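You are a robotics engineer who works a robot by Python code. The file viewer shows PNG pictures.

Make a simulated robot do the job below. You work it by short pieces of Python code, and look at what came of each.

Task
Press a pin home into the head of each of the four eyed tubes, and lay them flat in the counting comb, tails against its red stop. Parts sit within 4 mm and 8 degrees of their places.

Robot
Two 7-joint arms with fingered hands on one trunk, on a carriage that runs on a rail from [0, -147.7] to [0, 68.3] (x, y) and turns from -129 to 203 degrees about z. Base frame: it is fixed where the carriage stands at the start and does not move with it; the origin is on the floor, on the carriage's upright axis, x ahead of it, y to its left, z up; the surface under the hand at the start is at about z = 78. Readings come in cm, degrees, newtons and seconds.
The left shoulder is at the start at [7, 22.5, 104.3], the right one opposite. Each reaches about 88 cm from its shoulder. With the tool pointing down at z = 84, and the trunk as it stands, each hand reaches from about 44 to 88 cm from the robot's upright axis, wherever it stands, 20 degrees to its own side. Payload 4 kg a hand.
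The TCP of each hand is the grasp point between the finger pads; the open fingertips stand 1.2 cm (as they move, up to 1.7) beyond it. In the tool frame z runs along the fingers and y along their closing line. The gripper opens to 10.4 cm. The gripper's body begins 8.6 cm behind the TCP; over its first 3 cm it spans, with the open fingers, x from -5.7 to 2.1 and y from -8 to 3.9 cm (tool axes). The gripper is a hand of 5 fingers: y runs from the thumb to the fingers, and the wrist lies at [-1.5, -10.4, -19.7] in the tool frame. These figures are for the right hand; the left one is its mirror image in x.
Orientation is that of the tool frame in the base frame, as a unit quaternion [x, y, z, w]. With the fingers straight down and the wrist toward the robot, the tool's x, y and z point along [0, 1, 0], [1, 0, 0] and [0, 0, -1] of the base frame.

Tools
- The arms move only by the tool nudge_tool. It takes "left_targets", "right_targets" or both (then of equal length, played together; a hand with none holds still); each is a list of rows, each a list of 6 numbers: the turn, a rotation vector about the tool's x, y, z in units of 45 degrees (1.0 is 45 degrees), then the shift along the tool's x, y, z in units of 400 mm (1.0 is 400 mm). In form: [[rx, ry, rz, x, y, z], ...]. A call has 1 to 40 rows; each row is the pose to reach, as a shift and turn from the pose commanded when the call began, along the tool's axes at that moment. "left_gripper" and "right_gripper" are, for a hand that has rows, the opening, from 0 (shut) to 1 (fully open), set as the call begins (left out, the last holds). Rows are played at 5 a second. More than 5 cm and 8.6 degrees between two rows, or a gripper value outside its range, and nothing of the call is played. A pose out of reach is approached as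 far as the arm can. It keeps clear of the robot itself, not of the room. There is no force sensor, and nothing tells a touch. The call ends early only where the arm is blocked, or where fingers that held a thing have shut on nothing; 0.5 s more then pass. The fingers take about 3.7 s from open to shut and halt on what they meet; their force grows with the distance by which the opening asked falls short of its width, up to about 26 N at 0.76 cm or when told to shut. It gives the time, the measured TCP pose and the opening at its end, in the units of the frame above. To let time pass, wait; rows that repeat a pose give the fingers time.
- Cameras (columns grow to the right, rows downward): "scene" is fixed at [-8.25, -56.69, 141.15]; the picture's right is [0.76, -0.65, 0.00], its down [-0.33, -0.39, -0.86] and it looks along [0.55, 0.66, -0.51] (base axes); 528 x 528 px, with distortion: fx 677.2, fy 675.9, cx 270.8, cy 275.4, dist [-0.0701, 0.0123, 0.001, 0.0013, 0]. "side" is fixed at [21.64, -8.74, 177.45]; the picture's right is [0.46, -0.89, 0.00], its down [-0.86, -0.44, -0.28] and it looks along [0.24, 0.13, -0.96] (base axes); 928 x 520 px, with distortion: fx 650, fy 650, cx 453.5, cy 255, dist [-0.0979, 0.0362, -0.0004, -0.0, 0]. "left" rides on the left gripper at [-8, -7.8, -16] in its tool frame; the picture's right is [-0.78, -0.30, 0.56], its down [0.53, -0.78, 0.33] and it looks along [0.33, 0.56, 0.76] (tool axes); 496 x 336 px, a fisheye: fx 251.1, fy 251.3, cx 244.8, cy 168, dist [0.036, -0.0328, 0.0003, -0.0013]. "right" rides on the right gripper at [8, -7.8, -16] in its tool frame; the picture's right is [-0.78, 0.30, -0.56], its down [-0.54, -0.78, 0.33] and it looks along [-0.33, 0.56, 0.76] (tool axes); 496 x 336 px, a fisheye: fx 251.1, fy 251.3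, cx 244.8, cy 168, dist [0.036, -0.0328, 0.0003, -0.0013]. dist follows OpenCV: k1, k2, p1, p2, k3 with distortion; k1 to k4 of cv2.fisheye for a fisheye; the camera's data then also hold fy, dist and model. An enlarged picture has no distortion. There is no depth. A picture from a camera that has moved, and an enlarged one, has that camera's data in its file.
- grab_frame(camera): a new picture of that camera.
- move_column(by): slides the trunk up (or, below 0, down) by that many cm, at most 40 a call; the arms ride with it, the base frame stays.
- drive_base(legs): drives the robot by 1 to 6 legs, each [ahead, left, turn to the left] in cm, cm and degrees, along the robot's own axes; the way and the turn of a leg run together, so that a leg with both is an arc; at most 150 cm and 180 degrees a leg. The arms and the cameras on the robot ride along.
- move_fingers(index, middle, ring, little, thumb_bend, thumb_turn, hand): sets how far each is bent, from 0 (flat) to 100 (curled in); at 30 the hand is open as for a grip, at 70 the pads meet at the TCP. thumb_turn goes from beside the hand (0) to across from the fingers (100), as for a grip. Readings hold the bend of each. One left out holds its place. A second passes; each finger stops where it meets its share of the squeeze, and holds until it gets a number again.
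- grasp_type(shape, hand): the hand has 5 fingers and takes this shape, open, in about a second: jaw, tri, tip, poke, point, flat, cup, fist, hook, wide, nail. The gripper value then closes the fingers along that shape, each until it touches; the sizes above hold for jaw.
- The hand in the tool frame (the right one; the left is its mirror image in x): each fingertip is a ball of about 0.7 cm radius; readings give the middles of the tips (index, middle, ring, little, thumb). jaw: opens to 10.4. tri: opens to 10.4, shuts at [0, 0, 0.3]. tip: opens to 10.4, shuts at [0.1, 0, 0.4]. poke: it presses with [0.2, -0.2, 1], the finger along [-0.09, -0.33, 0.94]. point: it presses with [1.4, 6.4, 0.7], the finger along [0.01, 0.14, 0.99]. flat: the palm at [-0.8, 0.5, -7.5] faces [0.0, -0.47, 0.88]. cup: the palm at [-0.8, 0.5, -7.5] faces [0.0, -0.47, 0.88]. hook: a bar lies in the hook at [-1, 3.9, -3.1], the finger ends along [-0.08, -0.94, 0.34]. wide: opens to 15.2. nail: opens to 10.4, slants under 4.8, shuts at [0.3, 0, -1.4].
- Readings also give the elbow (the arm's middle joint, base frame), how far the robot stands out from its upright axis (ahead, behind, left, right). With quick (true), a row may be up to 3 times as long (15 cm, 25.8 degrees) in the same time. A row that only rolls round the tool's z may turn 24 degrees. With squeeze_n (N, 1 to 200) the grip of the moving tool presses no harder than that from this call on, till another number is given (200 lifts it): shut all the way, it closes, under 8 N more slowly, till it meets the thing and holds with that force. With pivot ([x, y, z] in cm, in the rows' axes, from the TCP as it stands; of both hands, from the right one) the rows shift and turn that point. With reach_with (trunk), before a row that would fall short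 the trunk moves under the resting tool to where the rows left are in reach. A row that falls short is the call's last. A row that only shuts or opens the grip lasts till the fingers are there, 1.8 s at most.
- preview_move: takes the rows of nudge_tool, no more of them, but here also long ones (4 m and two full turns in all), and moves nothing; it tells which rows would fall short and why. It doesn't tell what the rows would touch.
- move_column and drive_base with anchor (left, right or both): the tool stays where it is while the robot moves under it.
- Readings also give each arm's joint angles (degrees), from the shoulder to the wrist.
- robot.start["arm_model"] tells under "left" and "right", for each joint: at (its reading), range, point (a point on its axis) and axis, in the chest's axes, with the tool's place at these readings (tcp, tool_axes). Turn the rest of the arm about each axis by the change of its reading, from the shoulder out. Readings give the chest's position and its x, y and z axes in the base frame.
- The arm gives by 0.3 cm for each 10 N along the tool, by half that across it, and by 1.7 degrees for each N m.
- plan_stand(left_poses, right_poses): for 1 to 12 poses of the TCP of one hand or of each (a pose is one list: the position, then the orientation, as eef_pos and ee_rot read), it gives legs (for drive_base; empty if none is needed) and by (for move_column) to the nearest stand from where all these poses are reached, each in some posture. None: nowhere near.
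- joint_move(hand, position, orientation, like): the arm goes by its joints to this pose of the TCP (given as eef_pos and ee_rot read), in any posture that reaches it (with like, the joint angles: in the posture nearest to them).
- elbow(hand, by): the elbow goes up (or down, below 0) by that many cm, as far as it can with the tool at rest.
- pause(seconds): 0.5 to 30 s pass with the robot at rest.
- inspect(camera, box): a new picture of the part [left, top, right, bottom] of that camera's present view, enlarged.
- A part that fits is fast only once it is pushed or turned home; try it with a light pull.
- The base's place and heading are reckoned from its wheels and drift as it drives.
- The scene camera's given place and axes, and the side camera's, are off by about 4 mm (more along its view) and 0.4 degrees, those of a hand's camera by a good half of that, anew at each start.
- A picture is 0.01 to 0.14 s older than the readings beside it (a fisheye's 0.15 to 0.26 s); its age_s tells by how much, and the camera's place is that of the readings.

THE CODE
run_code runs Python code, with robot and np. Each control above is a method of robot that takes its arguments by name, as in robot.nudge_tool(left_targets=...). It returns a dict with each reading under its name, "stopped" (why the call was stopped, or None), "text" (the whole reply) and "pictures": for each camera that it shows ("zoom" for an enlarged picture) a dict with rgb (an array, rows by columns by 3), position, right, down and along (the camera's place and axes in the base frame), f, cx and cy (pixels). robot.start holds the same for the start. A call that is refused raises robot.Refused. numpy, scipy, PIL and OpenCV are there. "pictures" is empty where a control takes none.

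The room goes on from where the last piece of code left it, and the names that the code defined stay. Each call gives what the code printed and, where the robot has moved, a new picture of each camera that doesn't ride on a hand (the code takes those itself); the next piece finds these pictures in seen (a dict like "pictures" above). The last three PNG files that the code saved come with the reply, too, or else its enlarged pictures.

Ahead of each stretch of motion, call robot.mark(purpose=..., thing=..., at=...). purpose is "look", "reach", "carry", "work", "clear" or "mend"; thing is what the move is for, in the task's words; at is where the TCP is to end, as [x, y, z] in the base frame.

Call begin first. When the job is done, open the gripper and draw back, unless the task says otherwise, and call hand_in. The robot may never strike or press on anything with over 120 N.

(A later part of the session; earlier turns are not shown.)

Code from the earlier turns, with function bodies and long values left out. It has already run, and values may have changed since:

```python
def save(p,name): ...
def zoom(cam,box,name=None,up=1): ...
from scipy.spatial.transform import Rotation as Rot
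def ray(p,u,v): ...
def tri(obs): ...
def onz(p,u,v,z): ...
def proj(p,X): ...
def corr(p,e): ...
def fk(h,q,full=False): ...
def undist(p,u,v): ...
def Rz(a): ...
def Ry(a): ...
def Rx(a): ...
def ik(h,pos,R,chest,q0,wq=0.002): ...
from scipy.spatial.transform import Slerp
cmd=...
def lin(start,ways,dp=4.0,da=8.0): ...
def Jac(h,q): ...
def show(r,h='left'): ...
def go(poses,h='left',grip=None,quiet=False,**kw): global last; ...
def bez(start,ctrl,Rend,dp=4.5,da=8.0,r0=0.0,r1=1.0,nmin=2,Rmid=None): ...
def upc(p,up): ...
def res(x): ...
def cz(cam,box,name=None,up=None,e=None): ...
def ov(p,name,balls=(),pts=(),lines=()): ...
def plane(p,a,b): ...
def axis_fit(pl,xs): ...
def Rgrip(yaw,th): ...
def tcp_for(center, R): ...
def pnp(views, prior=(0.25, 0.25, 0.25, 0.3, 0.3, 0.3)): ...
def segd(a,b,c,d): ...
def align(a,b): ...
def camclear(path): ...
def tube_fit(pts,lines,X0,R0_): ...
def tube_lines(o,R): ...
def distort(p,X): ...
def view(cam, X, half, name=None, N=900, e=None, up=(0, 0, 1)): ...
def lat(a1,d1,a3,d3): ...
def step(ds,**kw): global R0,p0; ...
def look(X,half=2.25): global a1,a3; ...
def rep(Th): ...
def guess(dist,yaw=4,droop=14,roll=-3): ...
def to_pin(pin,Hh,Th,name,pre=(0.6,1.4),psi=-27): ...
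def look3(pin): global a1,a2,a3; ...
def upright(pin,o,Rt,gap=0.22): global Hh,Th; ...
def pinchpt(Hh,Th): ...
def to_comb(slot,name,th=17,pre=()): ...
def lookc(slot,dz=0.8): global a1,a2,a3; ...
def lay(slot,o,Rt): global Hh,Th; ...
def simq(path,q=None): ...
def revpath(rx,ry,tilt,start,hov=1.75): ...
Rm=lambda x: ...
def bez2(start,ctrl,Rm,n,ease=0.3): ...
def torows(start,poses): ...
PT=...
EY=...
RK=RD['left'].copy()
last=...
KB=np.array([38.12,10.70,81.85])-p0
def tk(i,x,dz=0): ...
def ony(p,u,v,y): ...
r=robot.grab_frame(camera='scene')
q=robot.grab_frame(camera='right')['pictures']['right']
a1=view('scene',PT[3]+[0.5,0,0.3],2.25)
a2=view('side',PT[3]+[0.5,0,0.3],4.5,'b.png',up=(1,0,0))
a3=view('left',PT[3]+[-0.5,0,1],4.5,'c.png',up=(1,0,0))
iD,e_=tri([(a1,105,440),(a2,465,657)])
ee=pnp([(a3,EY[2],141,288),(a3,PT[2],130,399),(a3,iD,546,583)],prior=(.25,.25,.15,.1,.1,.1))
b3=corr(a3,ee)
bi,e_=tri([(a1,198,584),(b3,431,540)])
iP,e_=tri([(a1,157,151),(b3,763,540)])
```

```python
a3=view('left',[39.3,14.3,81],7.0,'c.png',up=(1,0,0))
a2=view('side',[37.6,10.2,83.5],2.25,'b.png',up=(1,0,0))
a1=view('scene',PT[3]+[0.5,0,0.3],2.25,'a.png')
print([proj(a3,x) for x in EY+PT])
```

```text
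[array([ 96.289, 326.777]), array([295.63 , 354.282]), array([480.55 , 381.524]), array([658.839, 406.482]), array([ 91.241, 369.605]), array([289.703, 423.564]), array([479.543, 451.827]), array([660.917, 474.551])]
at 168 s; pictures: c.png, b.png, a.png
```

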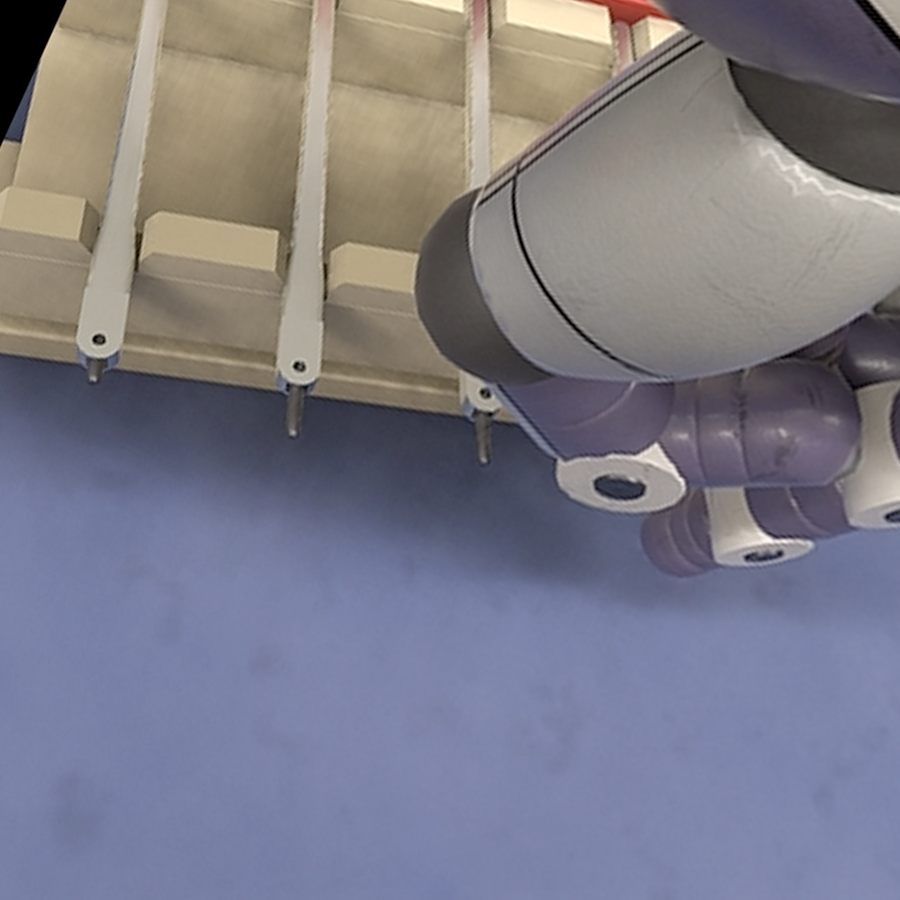

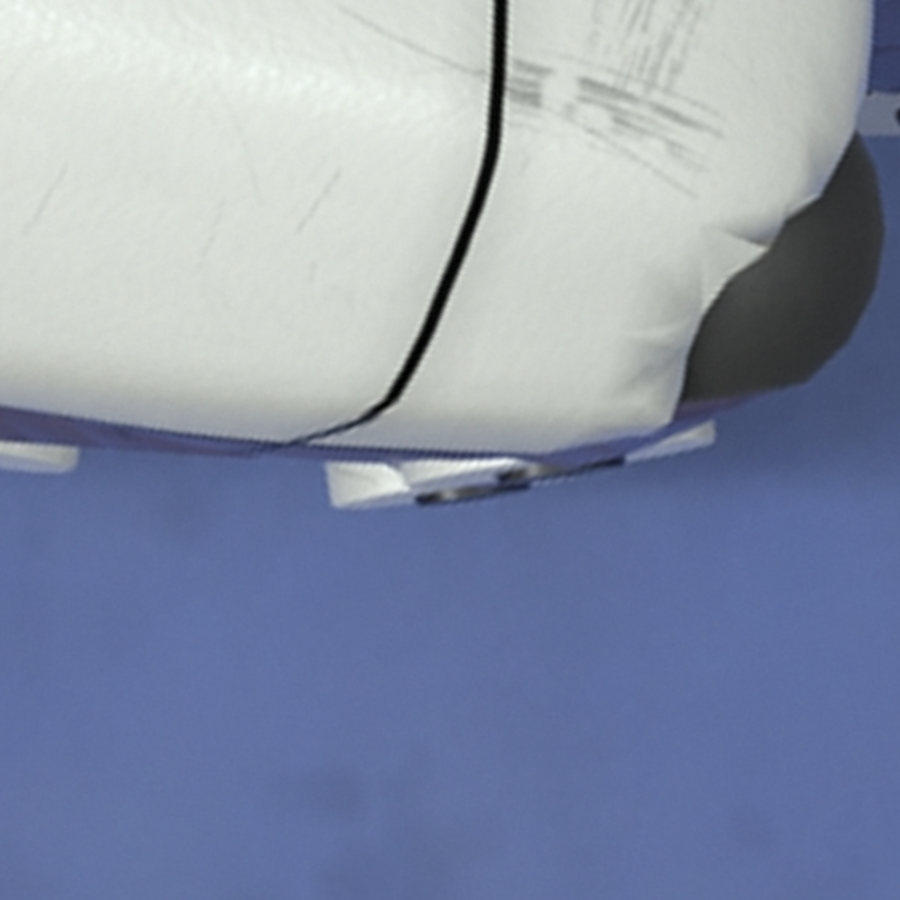

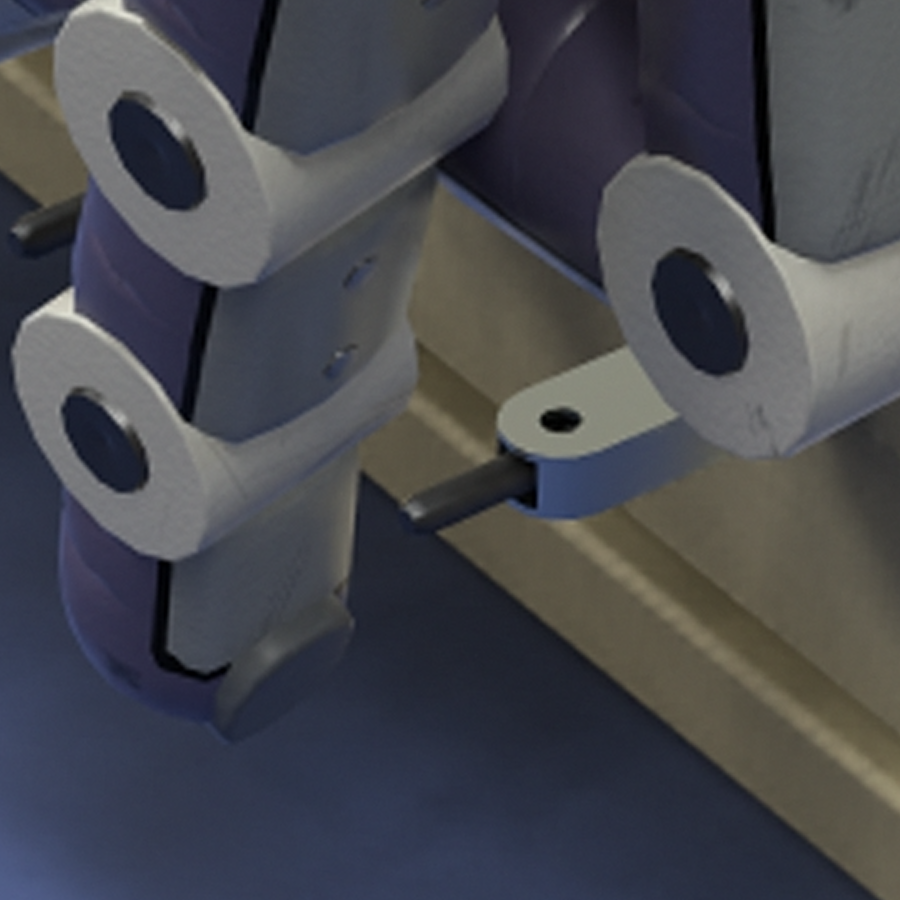

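```python
ob=[(a3,X,*uv) for X,uv in zip(EY[:3]+PT[:3],[(99,339),(300,366),(486,393),(94,381),(294,435),(485,462)])]
ee=pnp(ob,prior=(.25,.25,.15,.15,.15,.15));b3=corr(a3,ee)
for o_ in([(a1,105,440),(a2,472,493)],[(a1,105,440),(b3,764,555)],[(a2,472,493),(b3,764,555)],[(a1,105,440),(a2,472,493),(b3,764,555)]): print(tri(o_))
print('pip',tri([(a1,157,151),(a2,561,469)]))
bi,e_=tri([(a1,198,584),(b3,683,534)]);print(bi,e_,bi-cmd['left'][0],KB)
ov(a1,'a.png',balls=[(bi,.69)]);ov(b3,'c.png',balls=[(bi,.69)])
```

```text
pnp [-0.076 -0.171  0.107  0.021 -0.009  0.046] res 0.99
(array([37.551, 10.293, 82.472]), [0.001, 0.001])
(array([37.486, 10.145, 82.615]), [0.038, 0.038])
(array([37.479, 10.224, 82.765]), [0.024, 0.024])
(array([37.501, 10.195, 82.622]), [0.06, 0.07, 0.054])
pip (array([37.253,  9.376, 84.845]), [0.005, 0.005])
[38.391 10.626 81.093] [0.068, 0.068] [-0.278 -0.088 -0.069] [-0.209 -0.022 -0.276]
at 168 s; pictures: a.png, c.png
```

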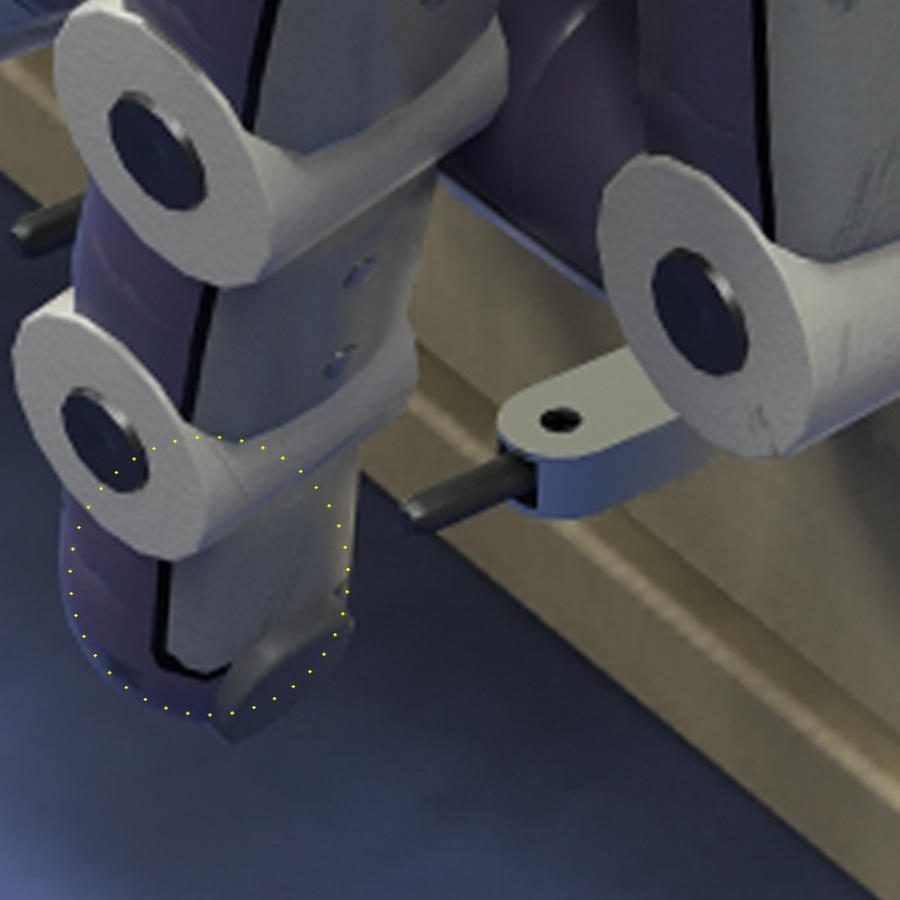

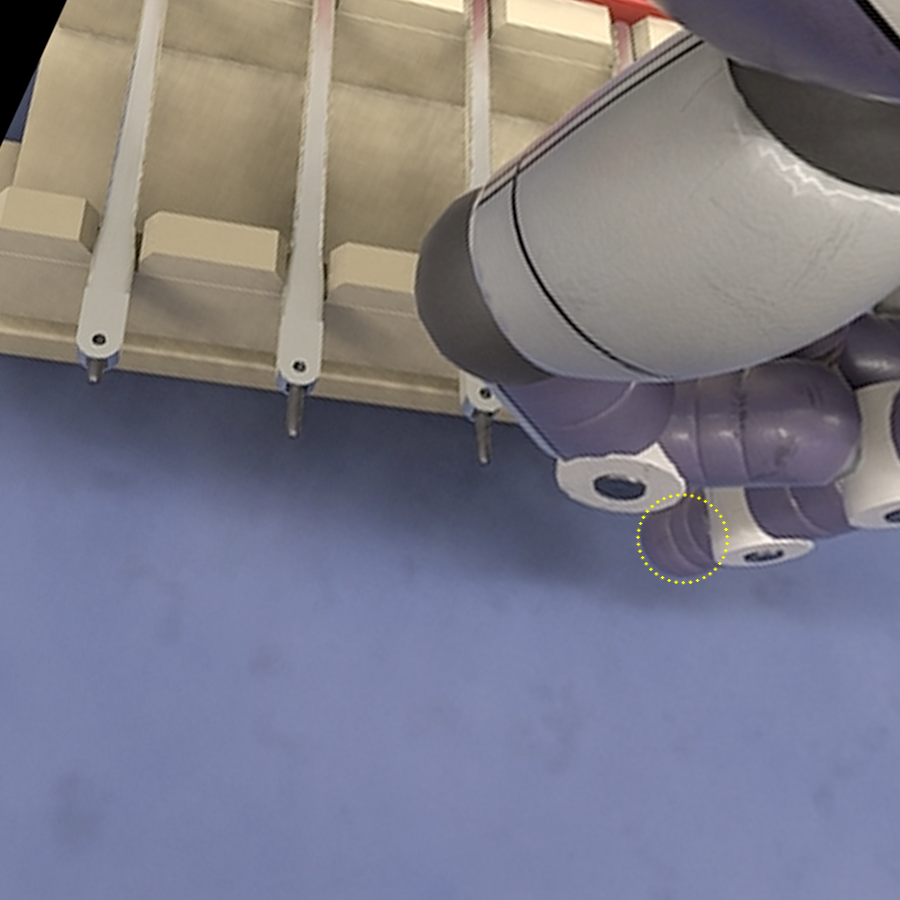

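```python
p0,R0=cmd['left'];KBt=R0.T@(np.array([38.44,10.80,80.94])-p0)
RK2=align([0.975,0.14,0.15],[1,0,0])@RK
def tk(i,x,dz=0,dy=0,R=None):
    R=RK2 if R is None else R
    return (np.array([x-0.69,PT[i][1]+dy,PT[i][2]+dz])-R@KBt,R)
Rh=Slerp([0,1],Rot.from_matrix([RK,RK2]))
robot.mark(purpose='work',thing='press the pin of the fourth tube home',at=list(map(float,tk(3,40.4)[0])))
go([tk(3,39.17,dy=0.06,R=Rh(0.35).as_matrix()),tk(3,39.22,dy=0.02,R=Rh(0.75).as_matrix()),tk(3,39.3),tk(3,39.55),tk(3,39.85),tk(3,40.1),tk(3,40.3),tk(3,40.42)])
a1=view('scene',PT[3]+[0.5,0,0.3],2.25);ov(a1,'a.png',pts=[EY[3],PT[3],PT[3]+[0.53,0,0]],balls=[(PT[3]+[0.53-0.69,0,0],.69)]);a2=view('scene',[45,12,81],6.3,'b.png')
print(last['left_bend'],last['left_fingertips'])
```

```text
t 170.3 stopped None pos [40.08, 10.59, 80.99] cmd [39.975 10.572 81.073] drot [0.16 0.25 0.29]
  w 0.0 tips [[-0.22, 0.34, 0.43], [0.79, -0.39, -4.68], [-0.64, -0.32, -4.09]] q [83.4, 75.8, -118.0, 120.2, 109.8, -37.4, -52.3] elbow [34.44, 45.89, 115.6] chest [-0.05, -0.01, 118.09]
[70.0, 93.0, 95.0, 96.0, 100.0, 100.0] [[-0.22, 0.34, 0.43], [0.79, -0.39, -4.68], [2.49, -0.71, -5.49], [3.69, -0.86, -6.11], [-0.64, -0.32, -4.09]]
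at 170 s; pictures: scene, side, a.png, b.png
```

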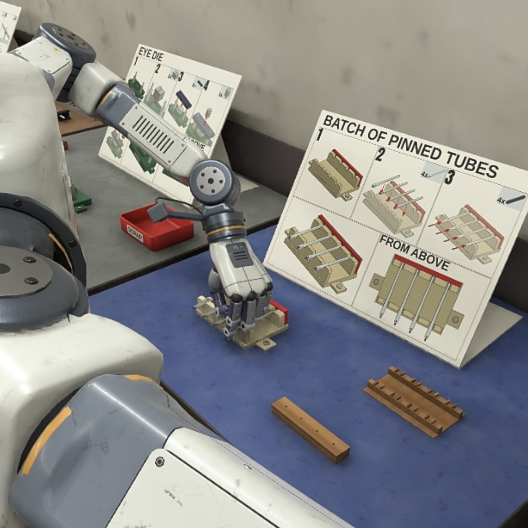

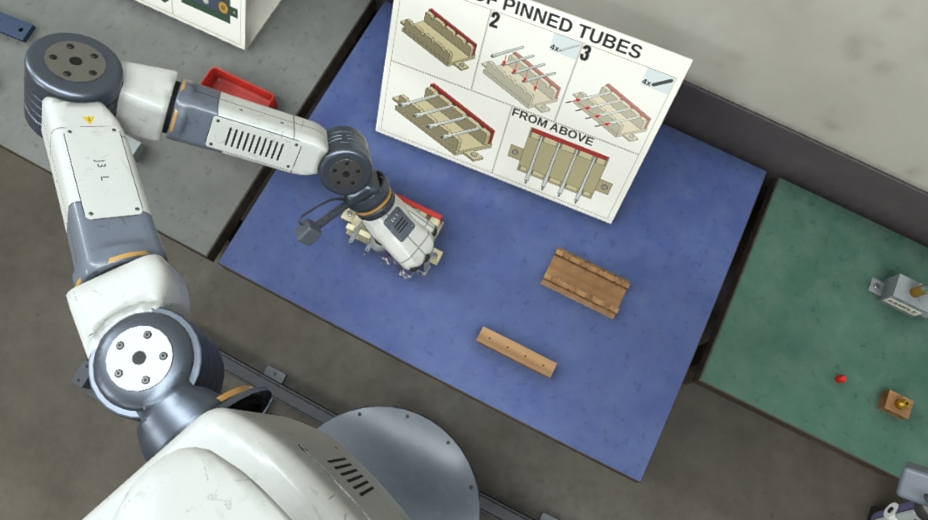

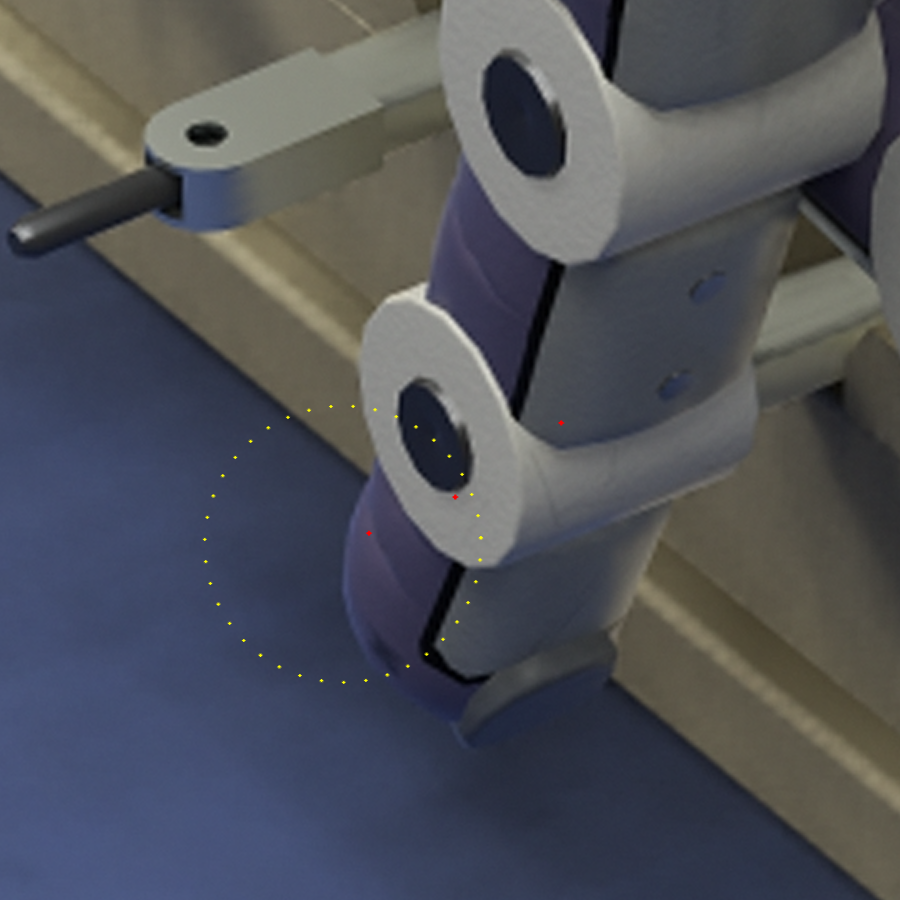

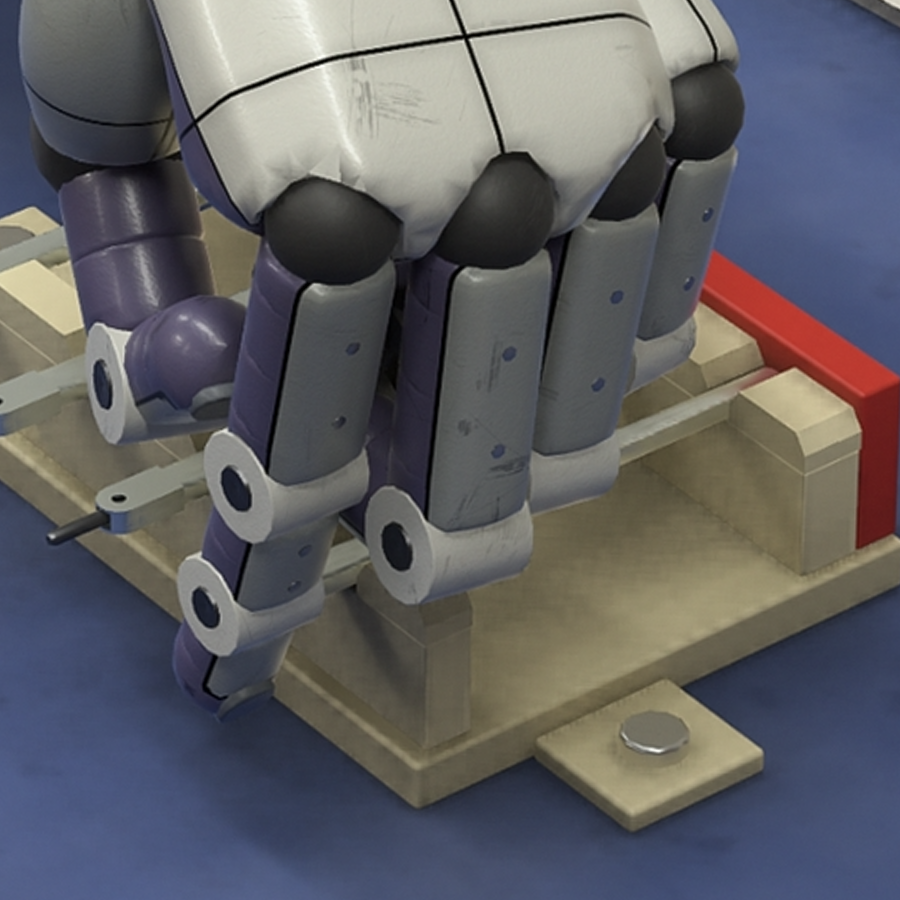

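```python
w2=view('side',PT[3]+[0.5,0,0.3],3.0,'b.png',up=(1,0,0))
robot.mark(purpose='mend',thing='pin of the fourth tube',at=list(map(float,tk(3,39.1)[0])))
go([tk(3,40.15,dy=-0.35),tk(3,39.55,dy=-0.3),tk(3,39.1,dy=0)]);robot.pause(seconds=0.5)
a1=view('scene',PT[3]+[0.5,0,0.3],2.25);ov(a1,'a.png',pts=[EY[3],PT[3],PT[3]+[0.53,0,0]],balls=[(np.r_[39.1-0.69,PT[3][1:]],.69)])
a2=view('side',PT[3]+[-0.5,0,0.3],3.0,'c.png',up=(1,0,0))
print(last['left_bend'],last['left_fingertips'])
```

```text
t 171.4 stopped None pos [38.66, 10.64, 80.93] cmd [38.655 10.572 81.073] drot [0.16 0.25 0.29]
  w 0.0 tips [[-0.25, -0.23, 0.19], [0.79, -0.39, -4.68], [-0.64, -0.32, -4.09]] q [83.0, 76.9, -118.4, 122.7, 106.9, -36.4, -49.9] elbow [34.08, 46.37, 115.7] chest [-0.08, -0.04, 118.08]
[71.0, 93.0, 95.0, 96.0, 100.0, 100.0] [[-0.25, -0.23, 0.19], [0.79, -0.39, -4.68], [2.49, -0.71, -5.49], [3.69, -0.86, -6.11], [-0.64, -0.32, -4.09]]
at 172 s; pictures: scene, side, b.png, a.png, c.png
```

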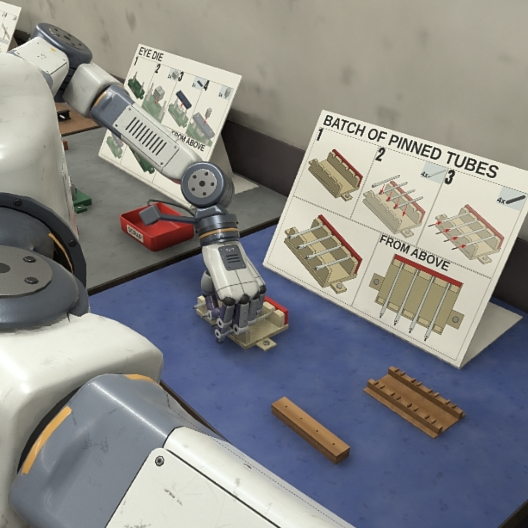

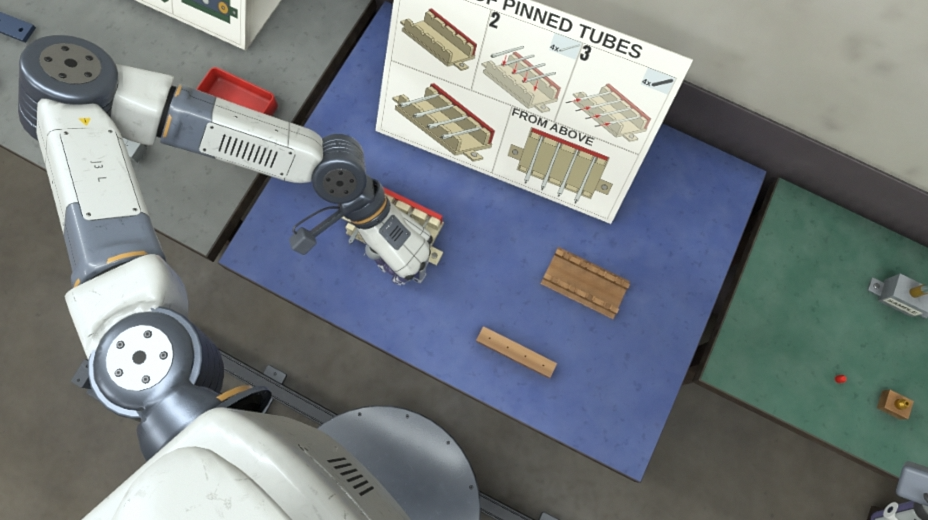

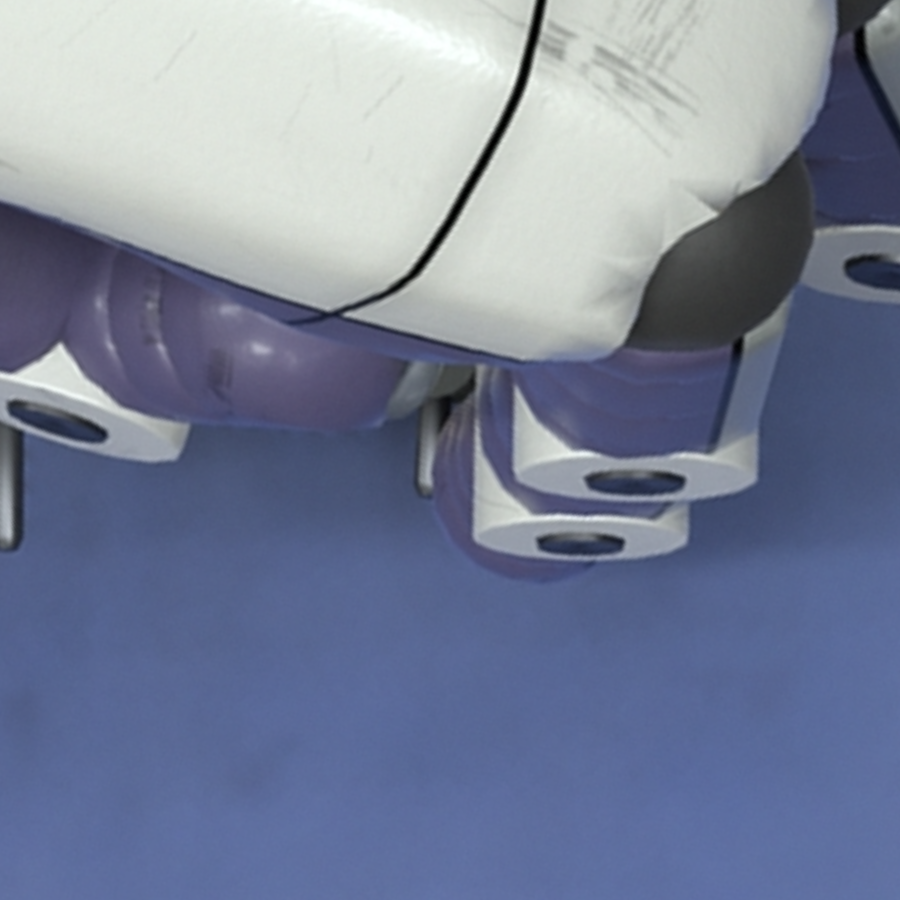

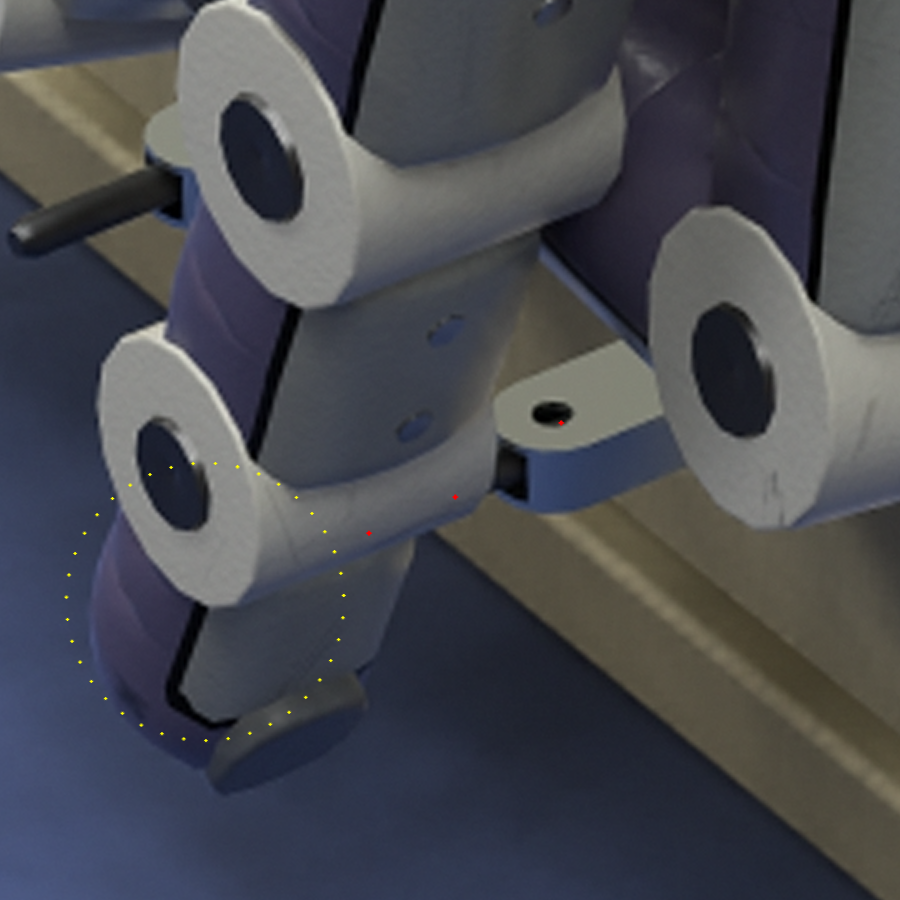

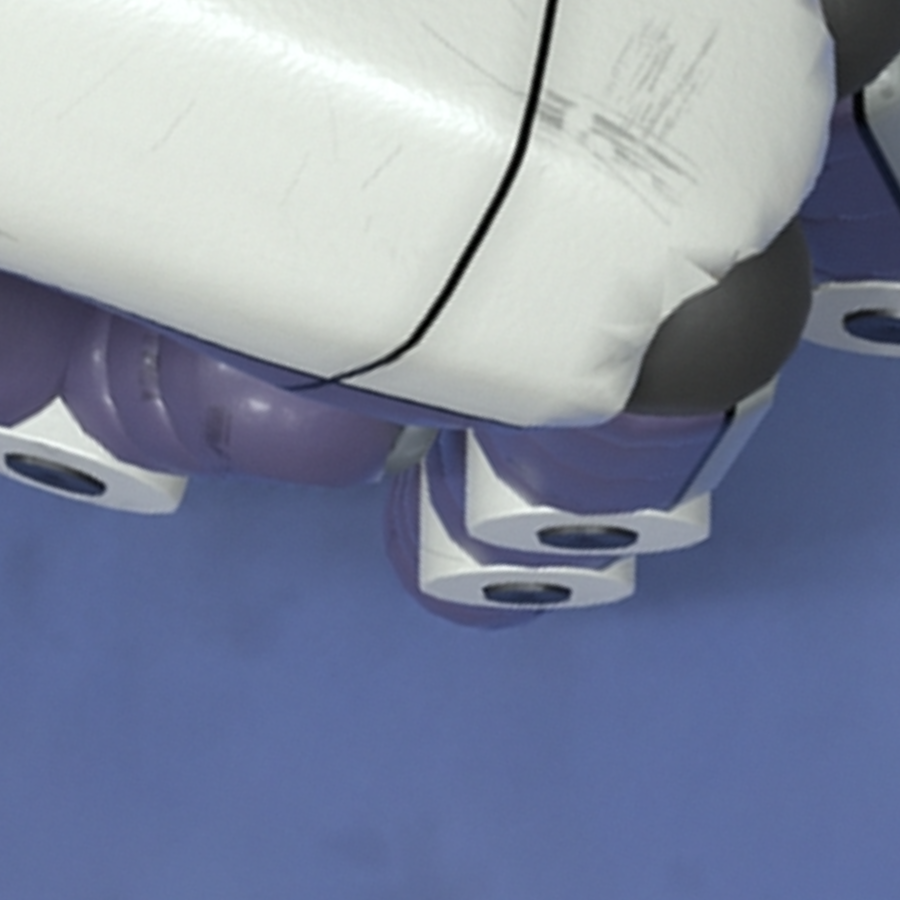

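```python
bi,e_=tri([(a1,228,633),(a2,489,525)]);print('ball',bi,e_)
iD,e_=tri([(a1,173,474),(a2,527,593)]);print('dip',iD,e_)
iP,e_=tri([(a1,262,158),(a2,587,537)]);print('pip',iP,e_,iD-iP,bi-iD)
print('eye',onz(a1,552,413,81.063),'pin end when pushed aside',onz(w2,431,496,80.886))
p0,R0=cmd['left'];print(R0.T@(bi-p0),KBt)
ov(a1,'a.png',balls=[(bi,.69)]);ov(a2,'b.png',balls=[(bi,.69)],pts=[PT[3]])
a3=view('left',[39.3,13.3,81],6.0,'c.png',up=(1,0,0))
```

```text
ball [38.449 10.516 80.781] [0.017, 0.017]
dip [37.712  9.934 82.41 ] [0.006, 0.006]
pip [37.655  9.074 84.813] [0.004, 0.004] [ 0.057  0.86  -2.403] [ 0.737  0.582 -1.63 ]
eye [40.609 10.792 81.063] pin end when pushed aside [39.658 10.882 80.886]
[-0.15   0.081  0.32 ] [-0.229 -0.086  0.223]
at 172 s; pictures: a.png, b.png, c.png
```

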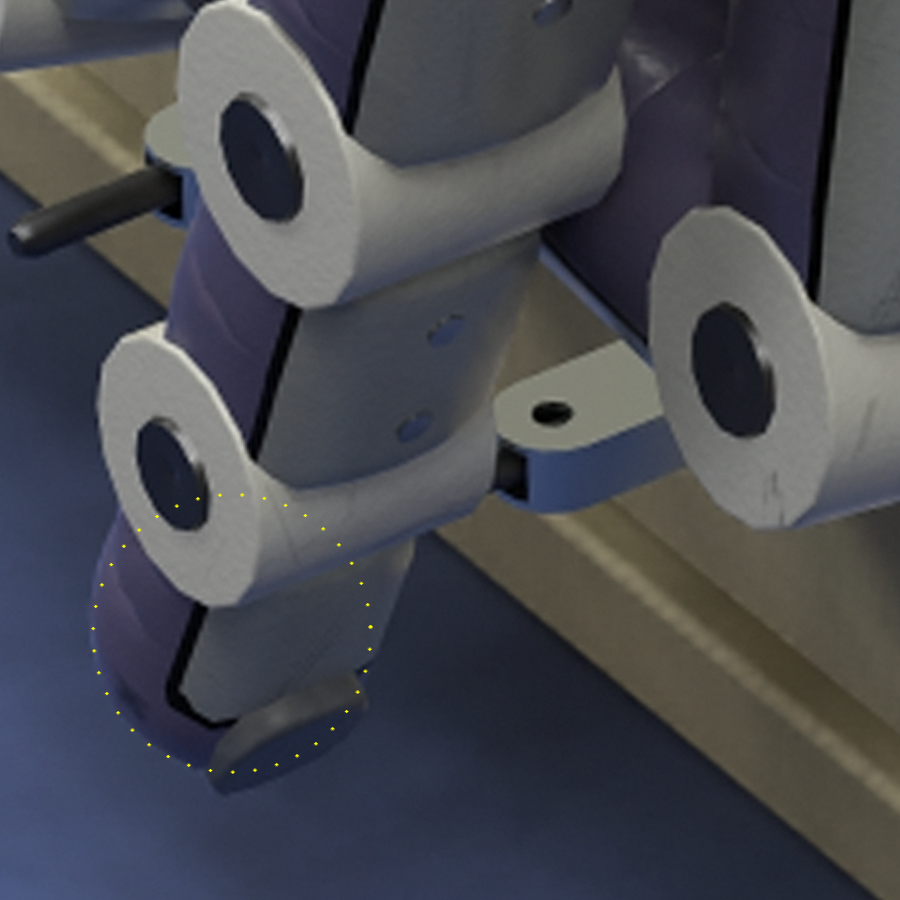

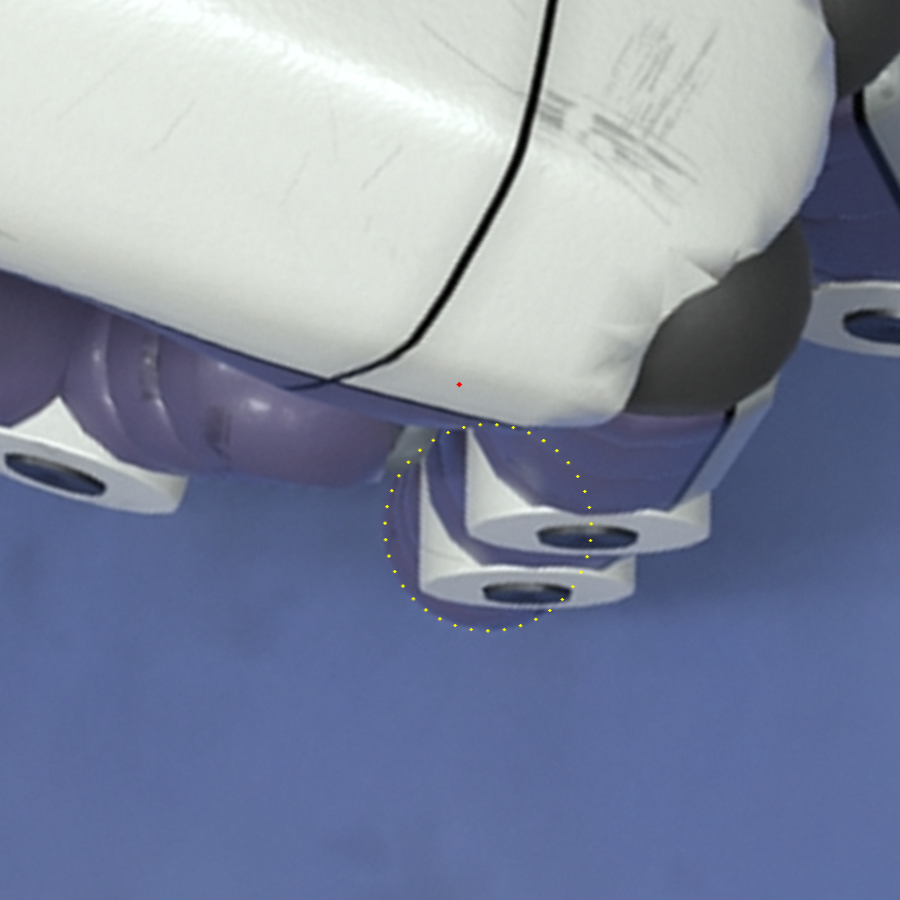

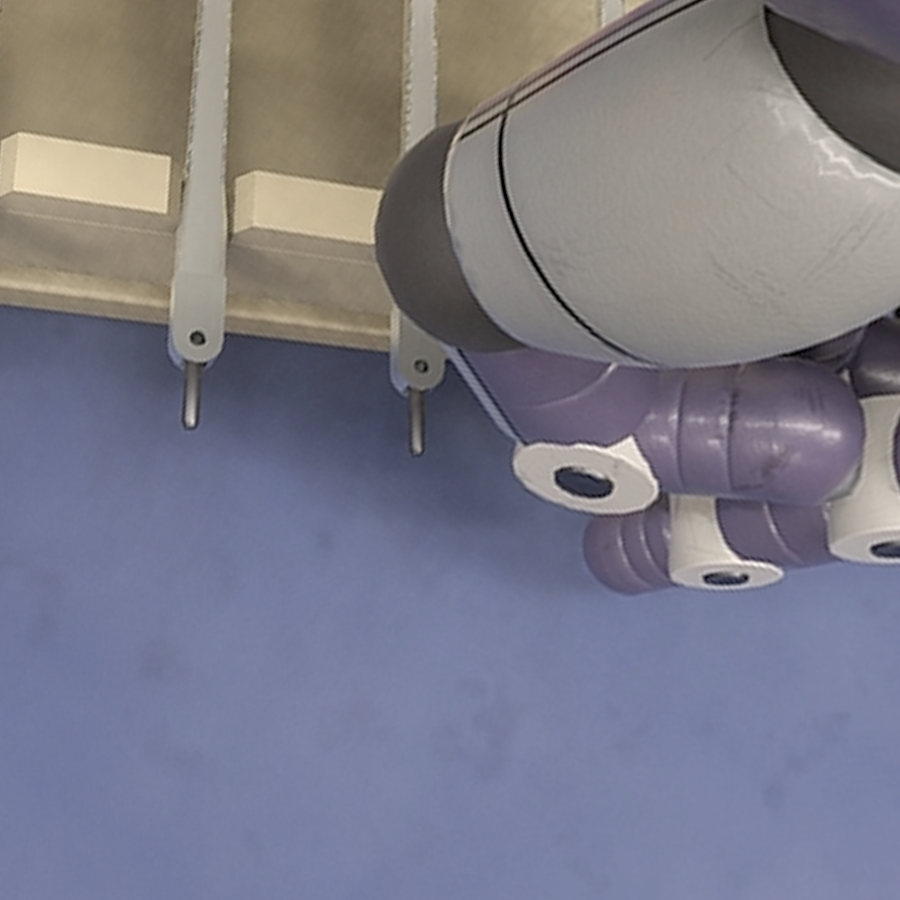

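```python
p0,R0=cmd['left']
ax=bi+(80.886-bi[2])*np.array([0,-0.357,1]);KBt=R0.T@(ax-p0);print(ax)
PT[3]=np.array([39.655,10.80,80.886])
robot.mark(purpose='work',thing='press the pin of the fourth tube home',at=list(map(float,tk(3,40.45)[0])))
def lookp(i):
    global a1,a2
    a1=view('scene',np.r_[39.9,PT[i][1],81.19],2.25,'a.png');a2=view('side',np.r_[39.4,PT[i][1],81.19],3.0,'b.png',up=(1,0,0))
    print(last['left_fingertips'][0],'dip expected',proj(a1,dipx()),proj(a2,dipx()),dipx())
DIPt=R0.T@(iD-p0);AXD=ax-iD
dipx=lambda:cmd['left'][0]+cmd['left'][1]@DIPt
go([tk(3,39.3),tk(3,39.5),tk(3,39.7),tk(3,39.9)]);lookp(3)
```

```text
[38.449 10.479 80.886]
t 173.0 stopped None pos [39.29, 10.94, 81.06] cmd [39.416 10.893 81.073] drot [0.16 0.25 0.29]
  w 0.0 tips [[-0.32, 0.14, 0.35], [0.79, -0.39, -4.68], [-0.64, -0.32, -4.09]] q [82.8, 76.9, -117.7, 121.3, 108.9, -37.4, -52.0] elbow [34.08, 46.37, 115.7] chest [-0.12, -0.04, 118.08]
[-0.32, 0.14, 0.35] dip expected [277.653 400.199] [494.577 553.309] [38.473 10.255 82.41 ]
at 173 s; pictures: scene, side, a.png, b.png
```

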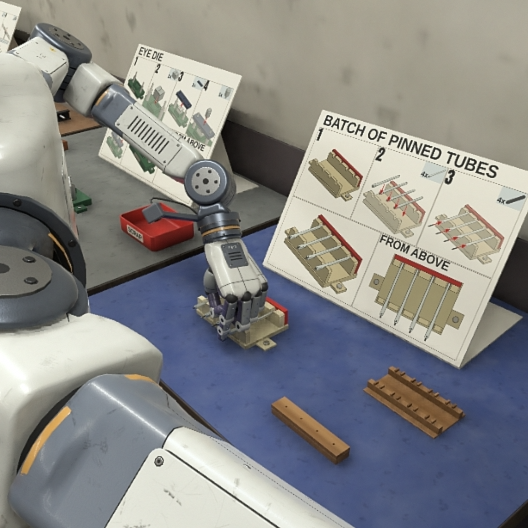

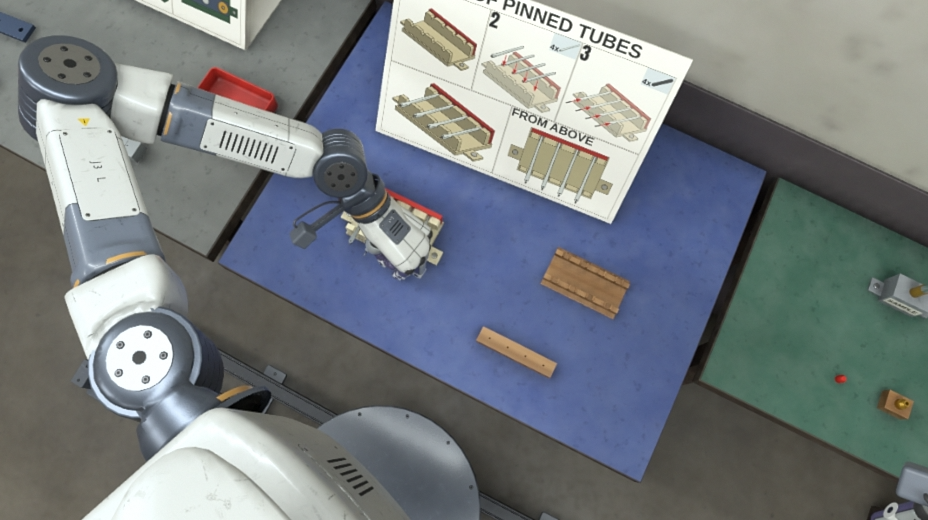

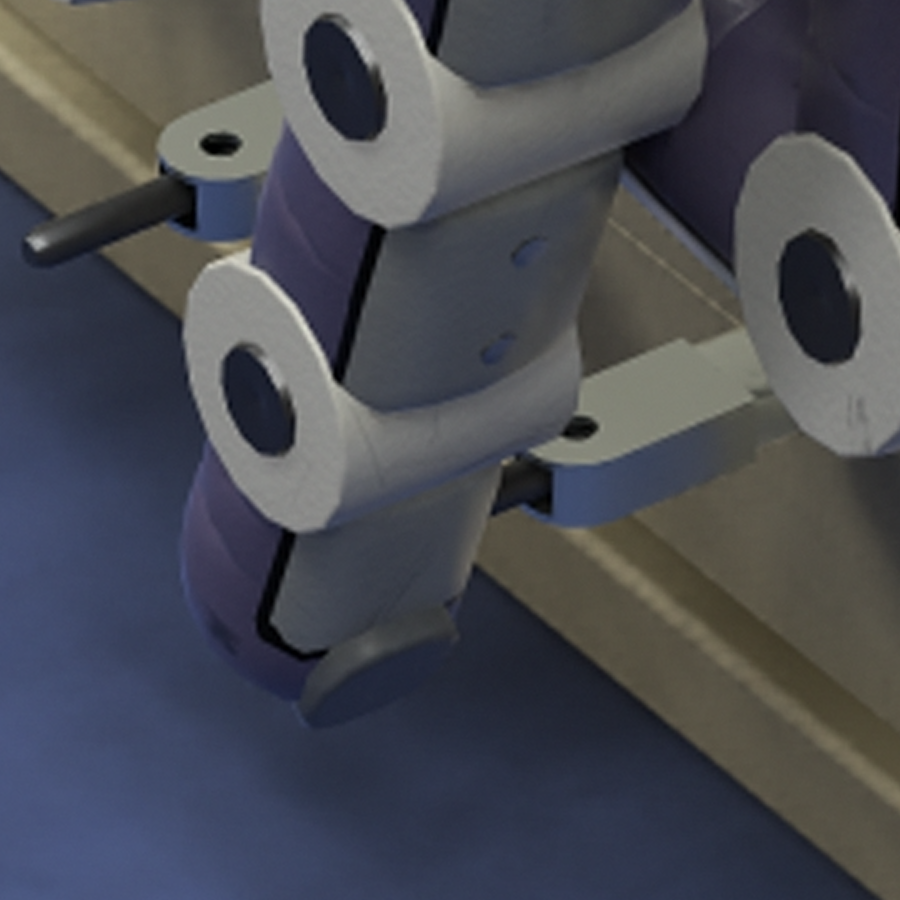

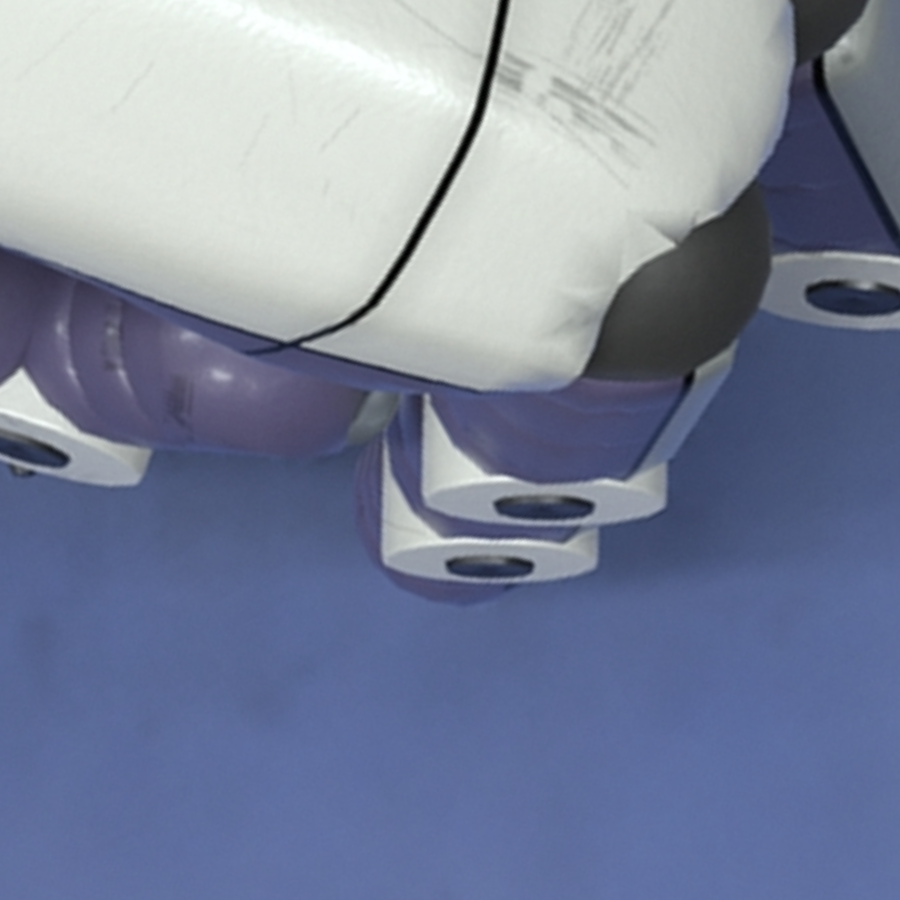

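```python
iD,e_=tri([(a1,259,399),(a2,490,566)]);print('dip',iD,e_,iD+AXD)
print('ball',tri([(a1,319,564),(a2,458,501)]))
print('eye',onz(a1,579,427,81.063))
lookp(3)
```

```text
dip [38.382 10.281 82.44 ] [0.002, 0.002] [39.119 10.826 80.916]
ball (array([39.121, 10.826, 80.799]), [0.004, 0.004])
eye [40.644 10.729 81.063]
[-0.32, 0.14, 0.35] dip expected [277.653 400.199] [494.577 553.309] [38.473 10.255 82.41 ]
at 173 s; pictures: a.png, b.png
```

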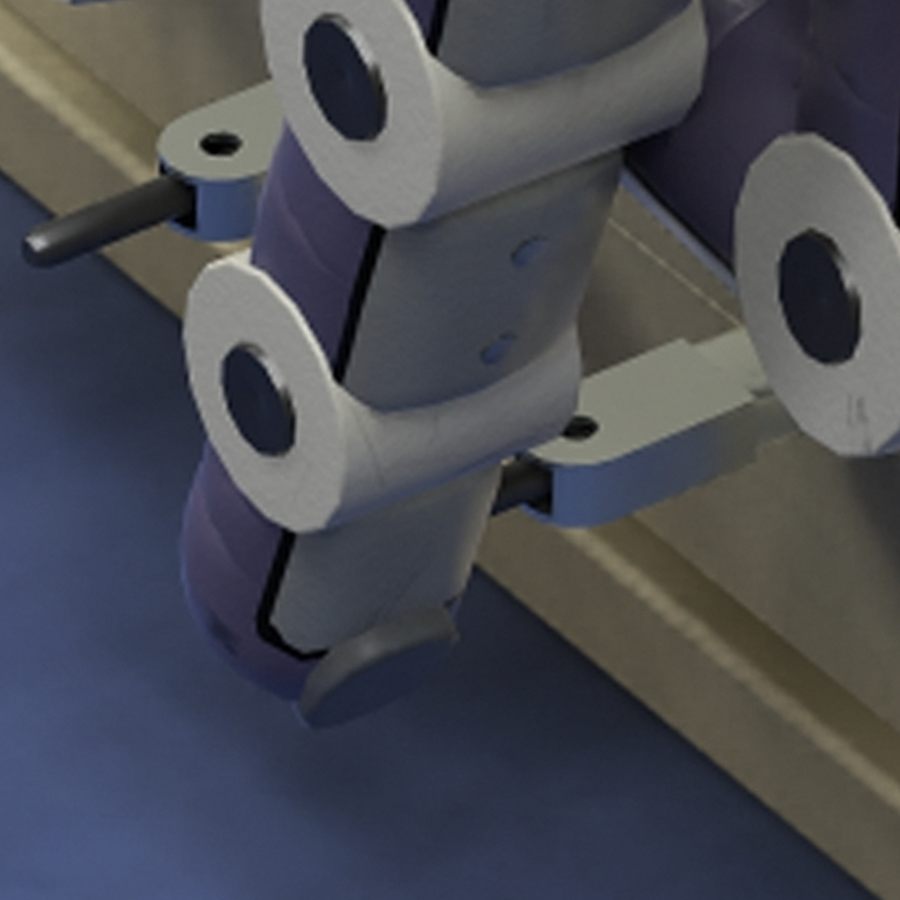

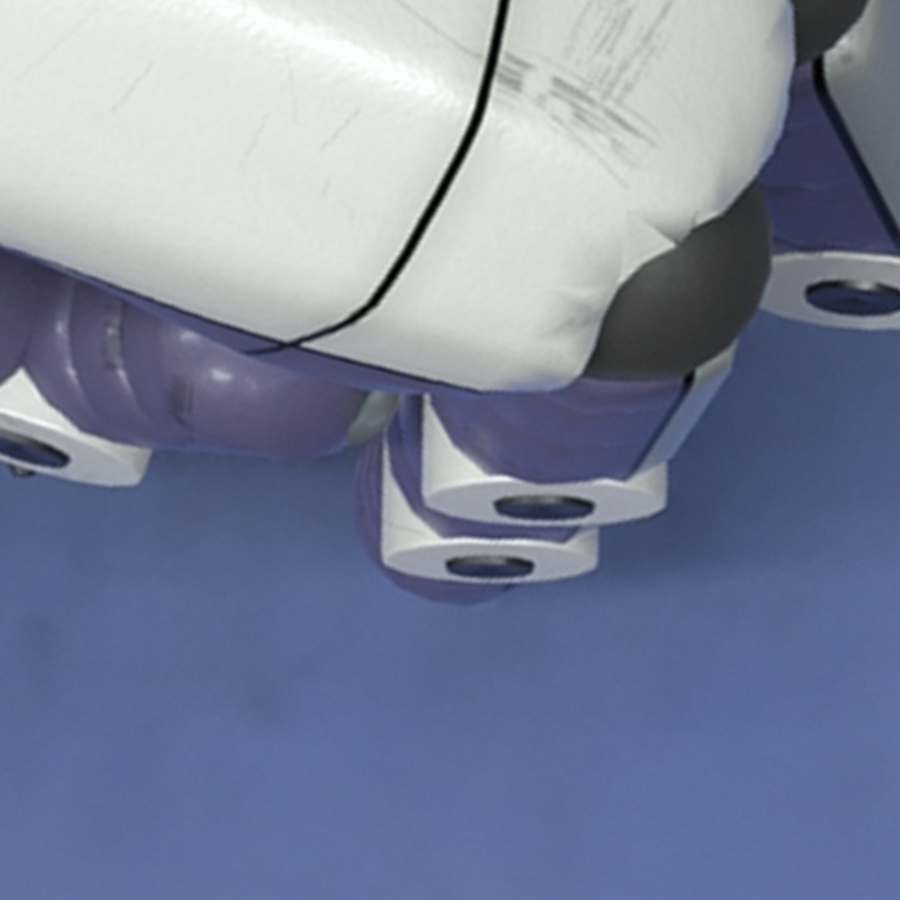

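```python
go([tk(3,40.1,dy=-0.04),tk(3,40.3,dy=-0.05),tk(3,40.42,dy=-0.05)]);lookp(3)
```

```text
t 173.8 stopped None pos [39.7, 10.98, 81.09] cmd [39.936 10.843 81.073] drot [0.27 0.36 0.17]
  w 0.0 tips [[-0.32, -0.26, 0.21], [0.79, -0.39, -4.68], [-0.64, -0.32, -4.09]] q [82.7, 76.4, -117.3, 120.6, 109.6, -37.9, -52.4] elbow [34.33, 46.17, 116.11] chest [-0.14, 0.02, 118.0]
[-0.32, -0.26, 0.21] dip expected [369.931 369.308] [501.993 475.148] [38.993 10.205 82.41 ]
at 174 s; pictures: scene, side, a.png, b.png
```

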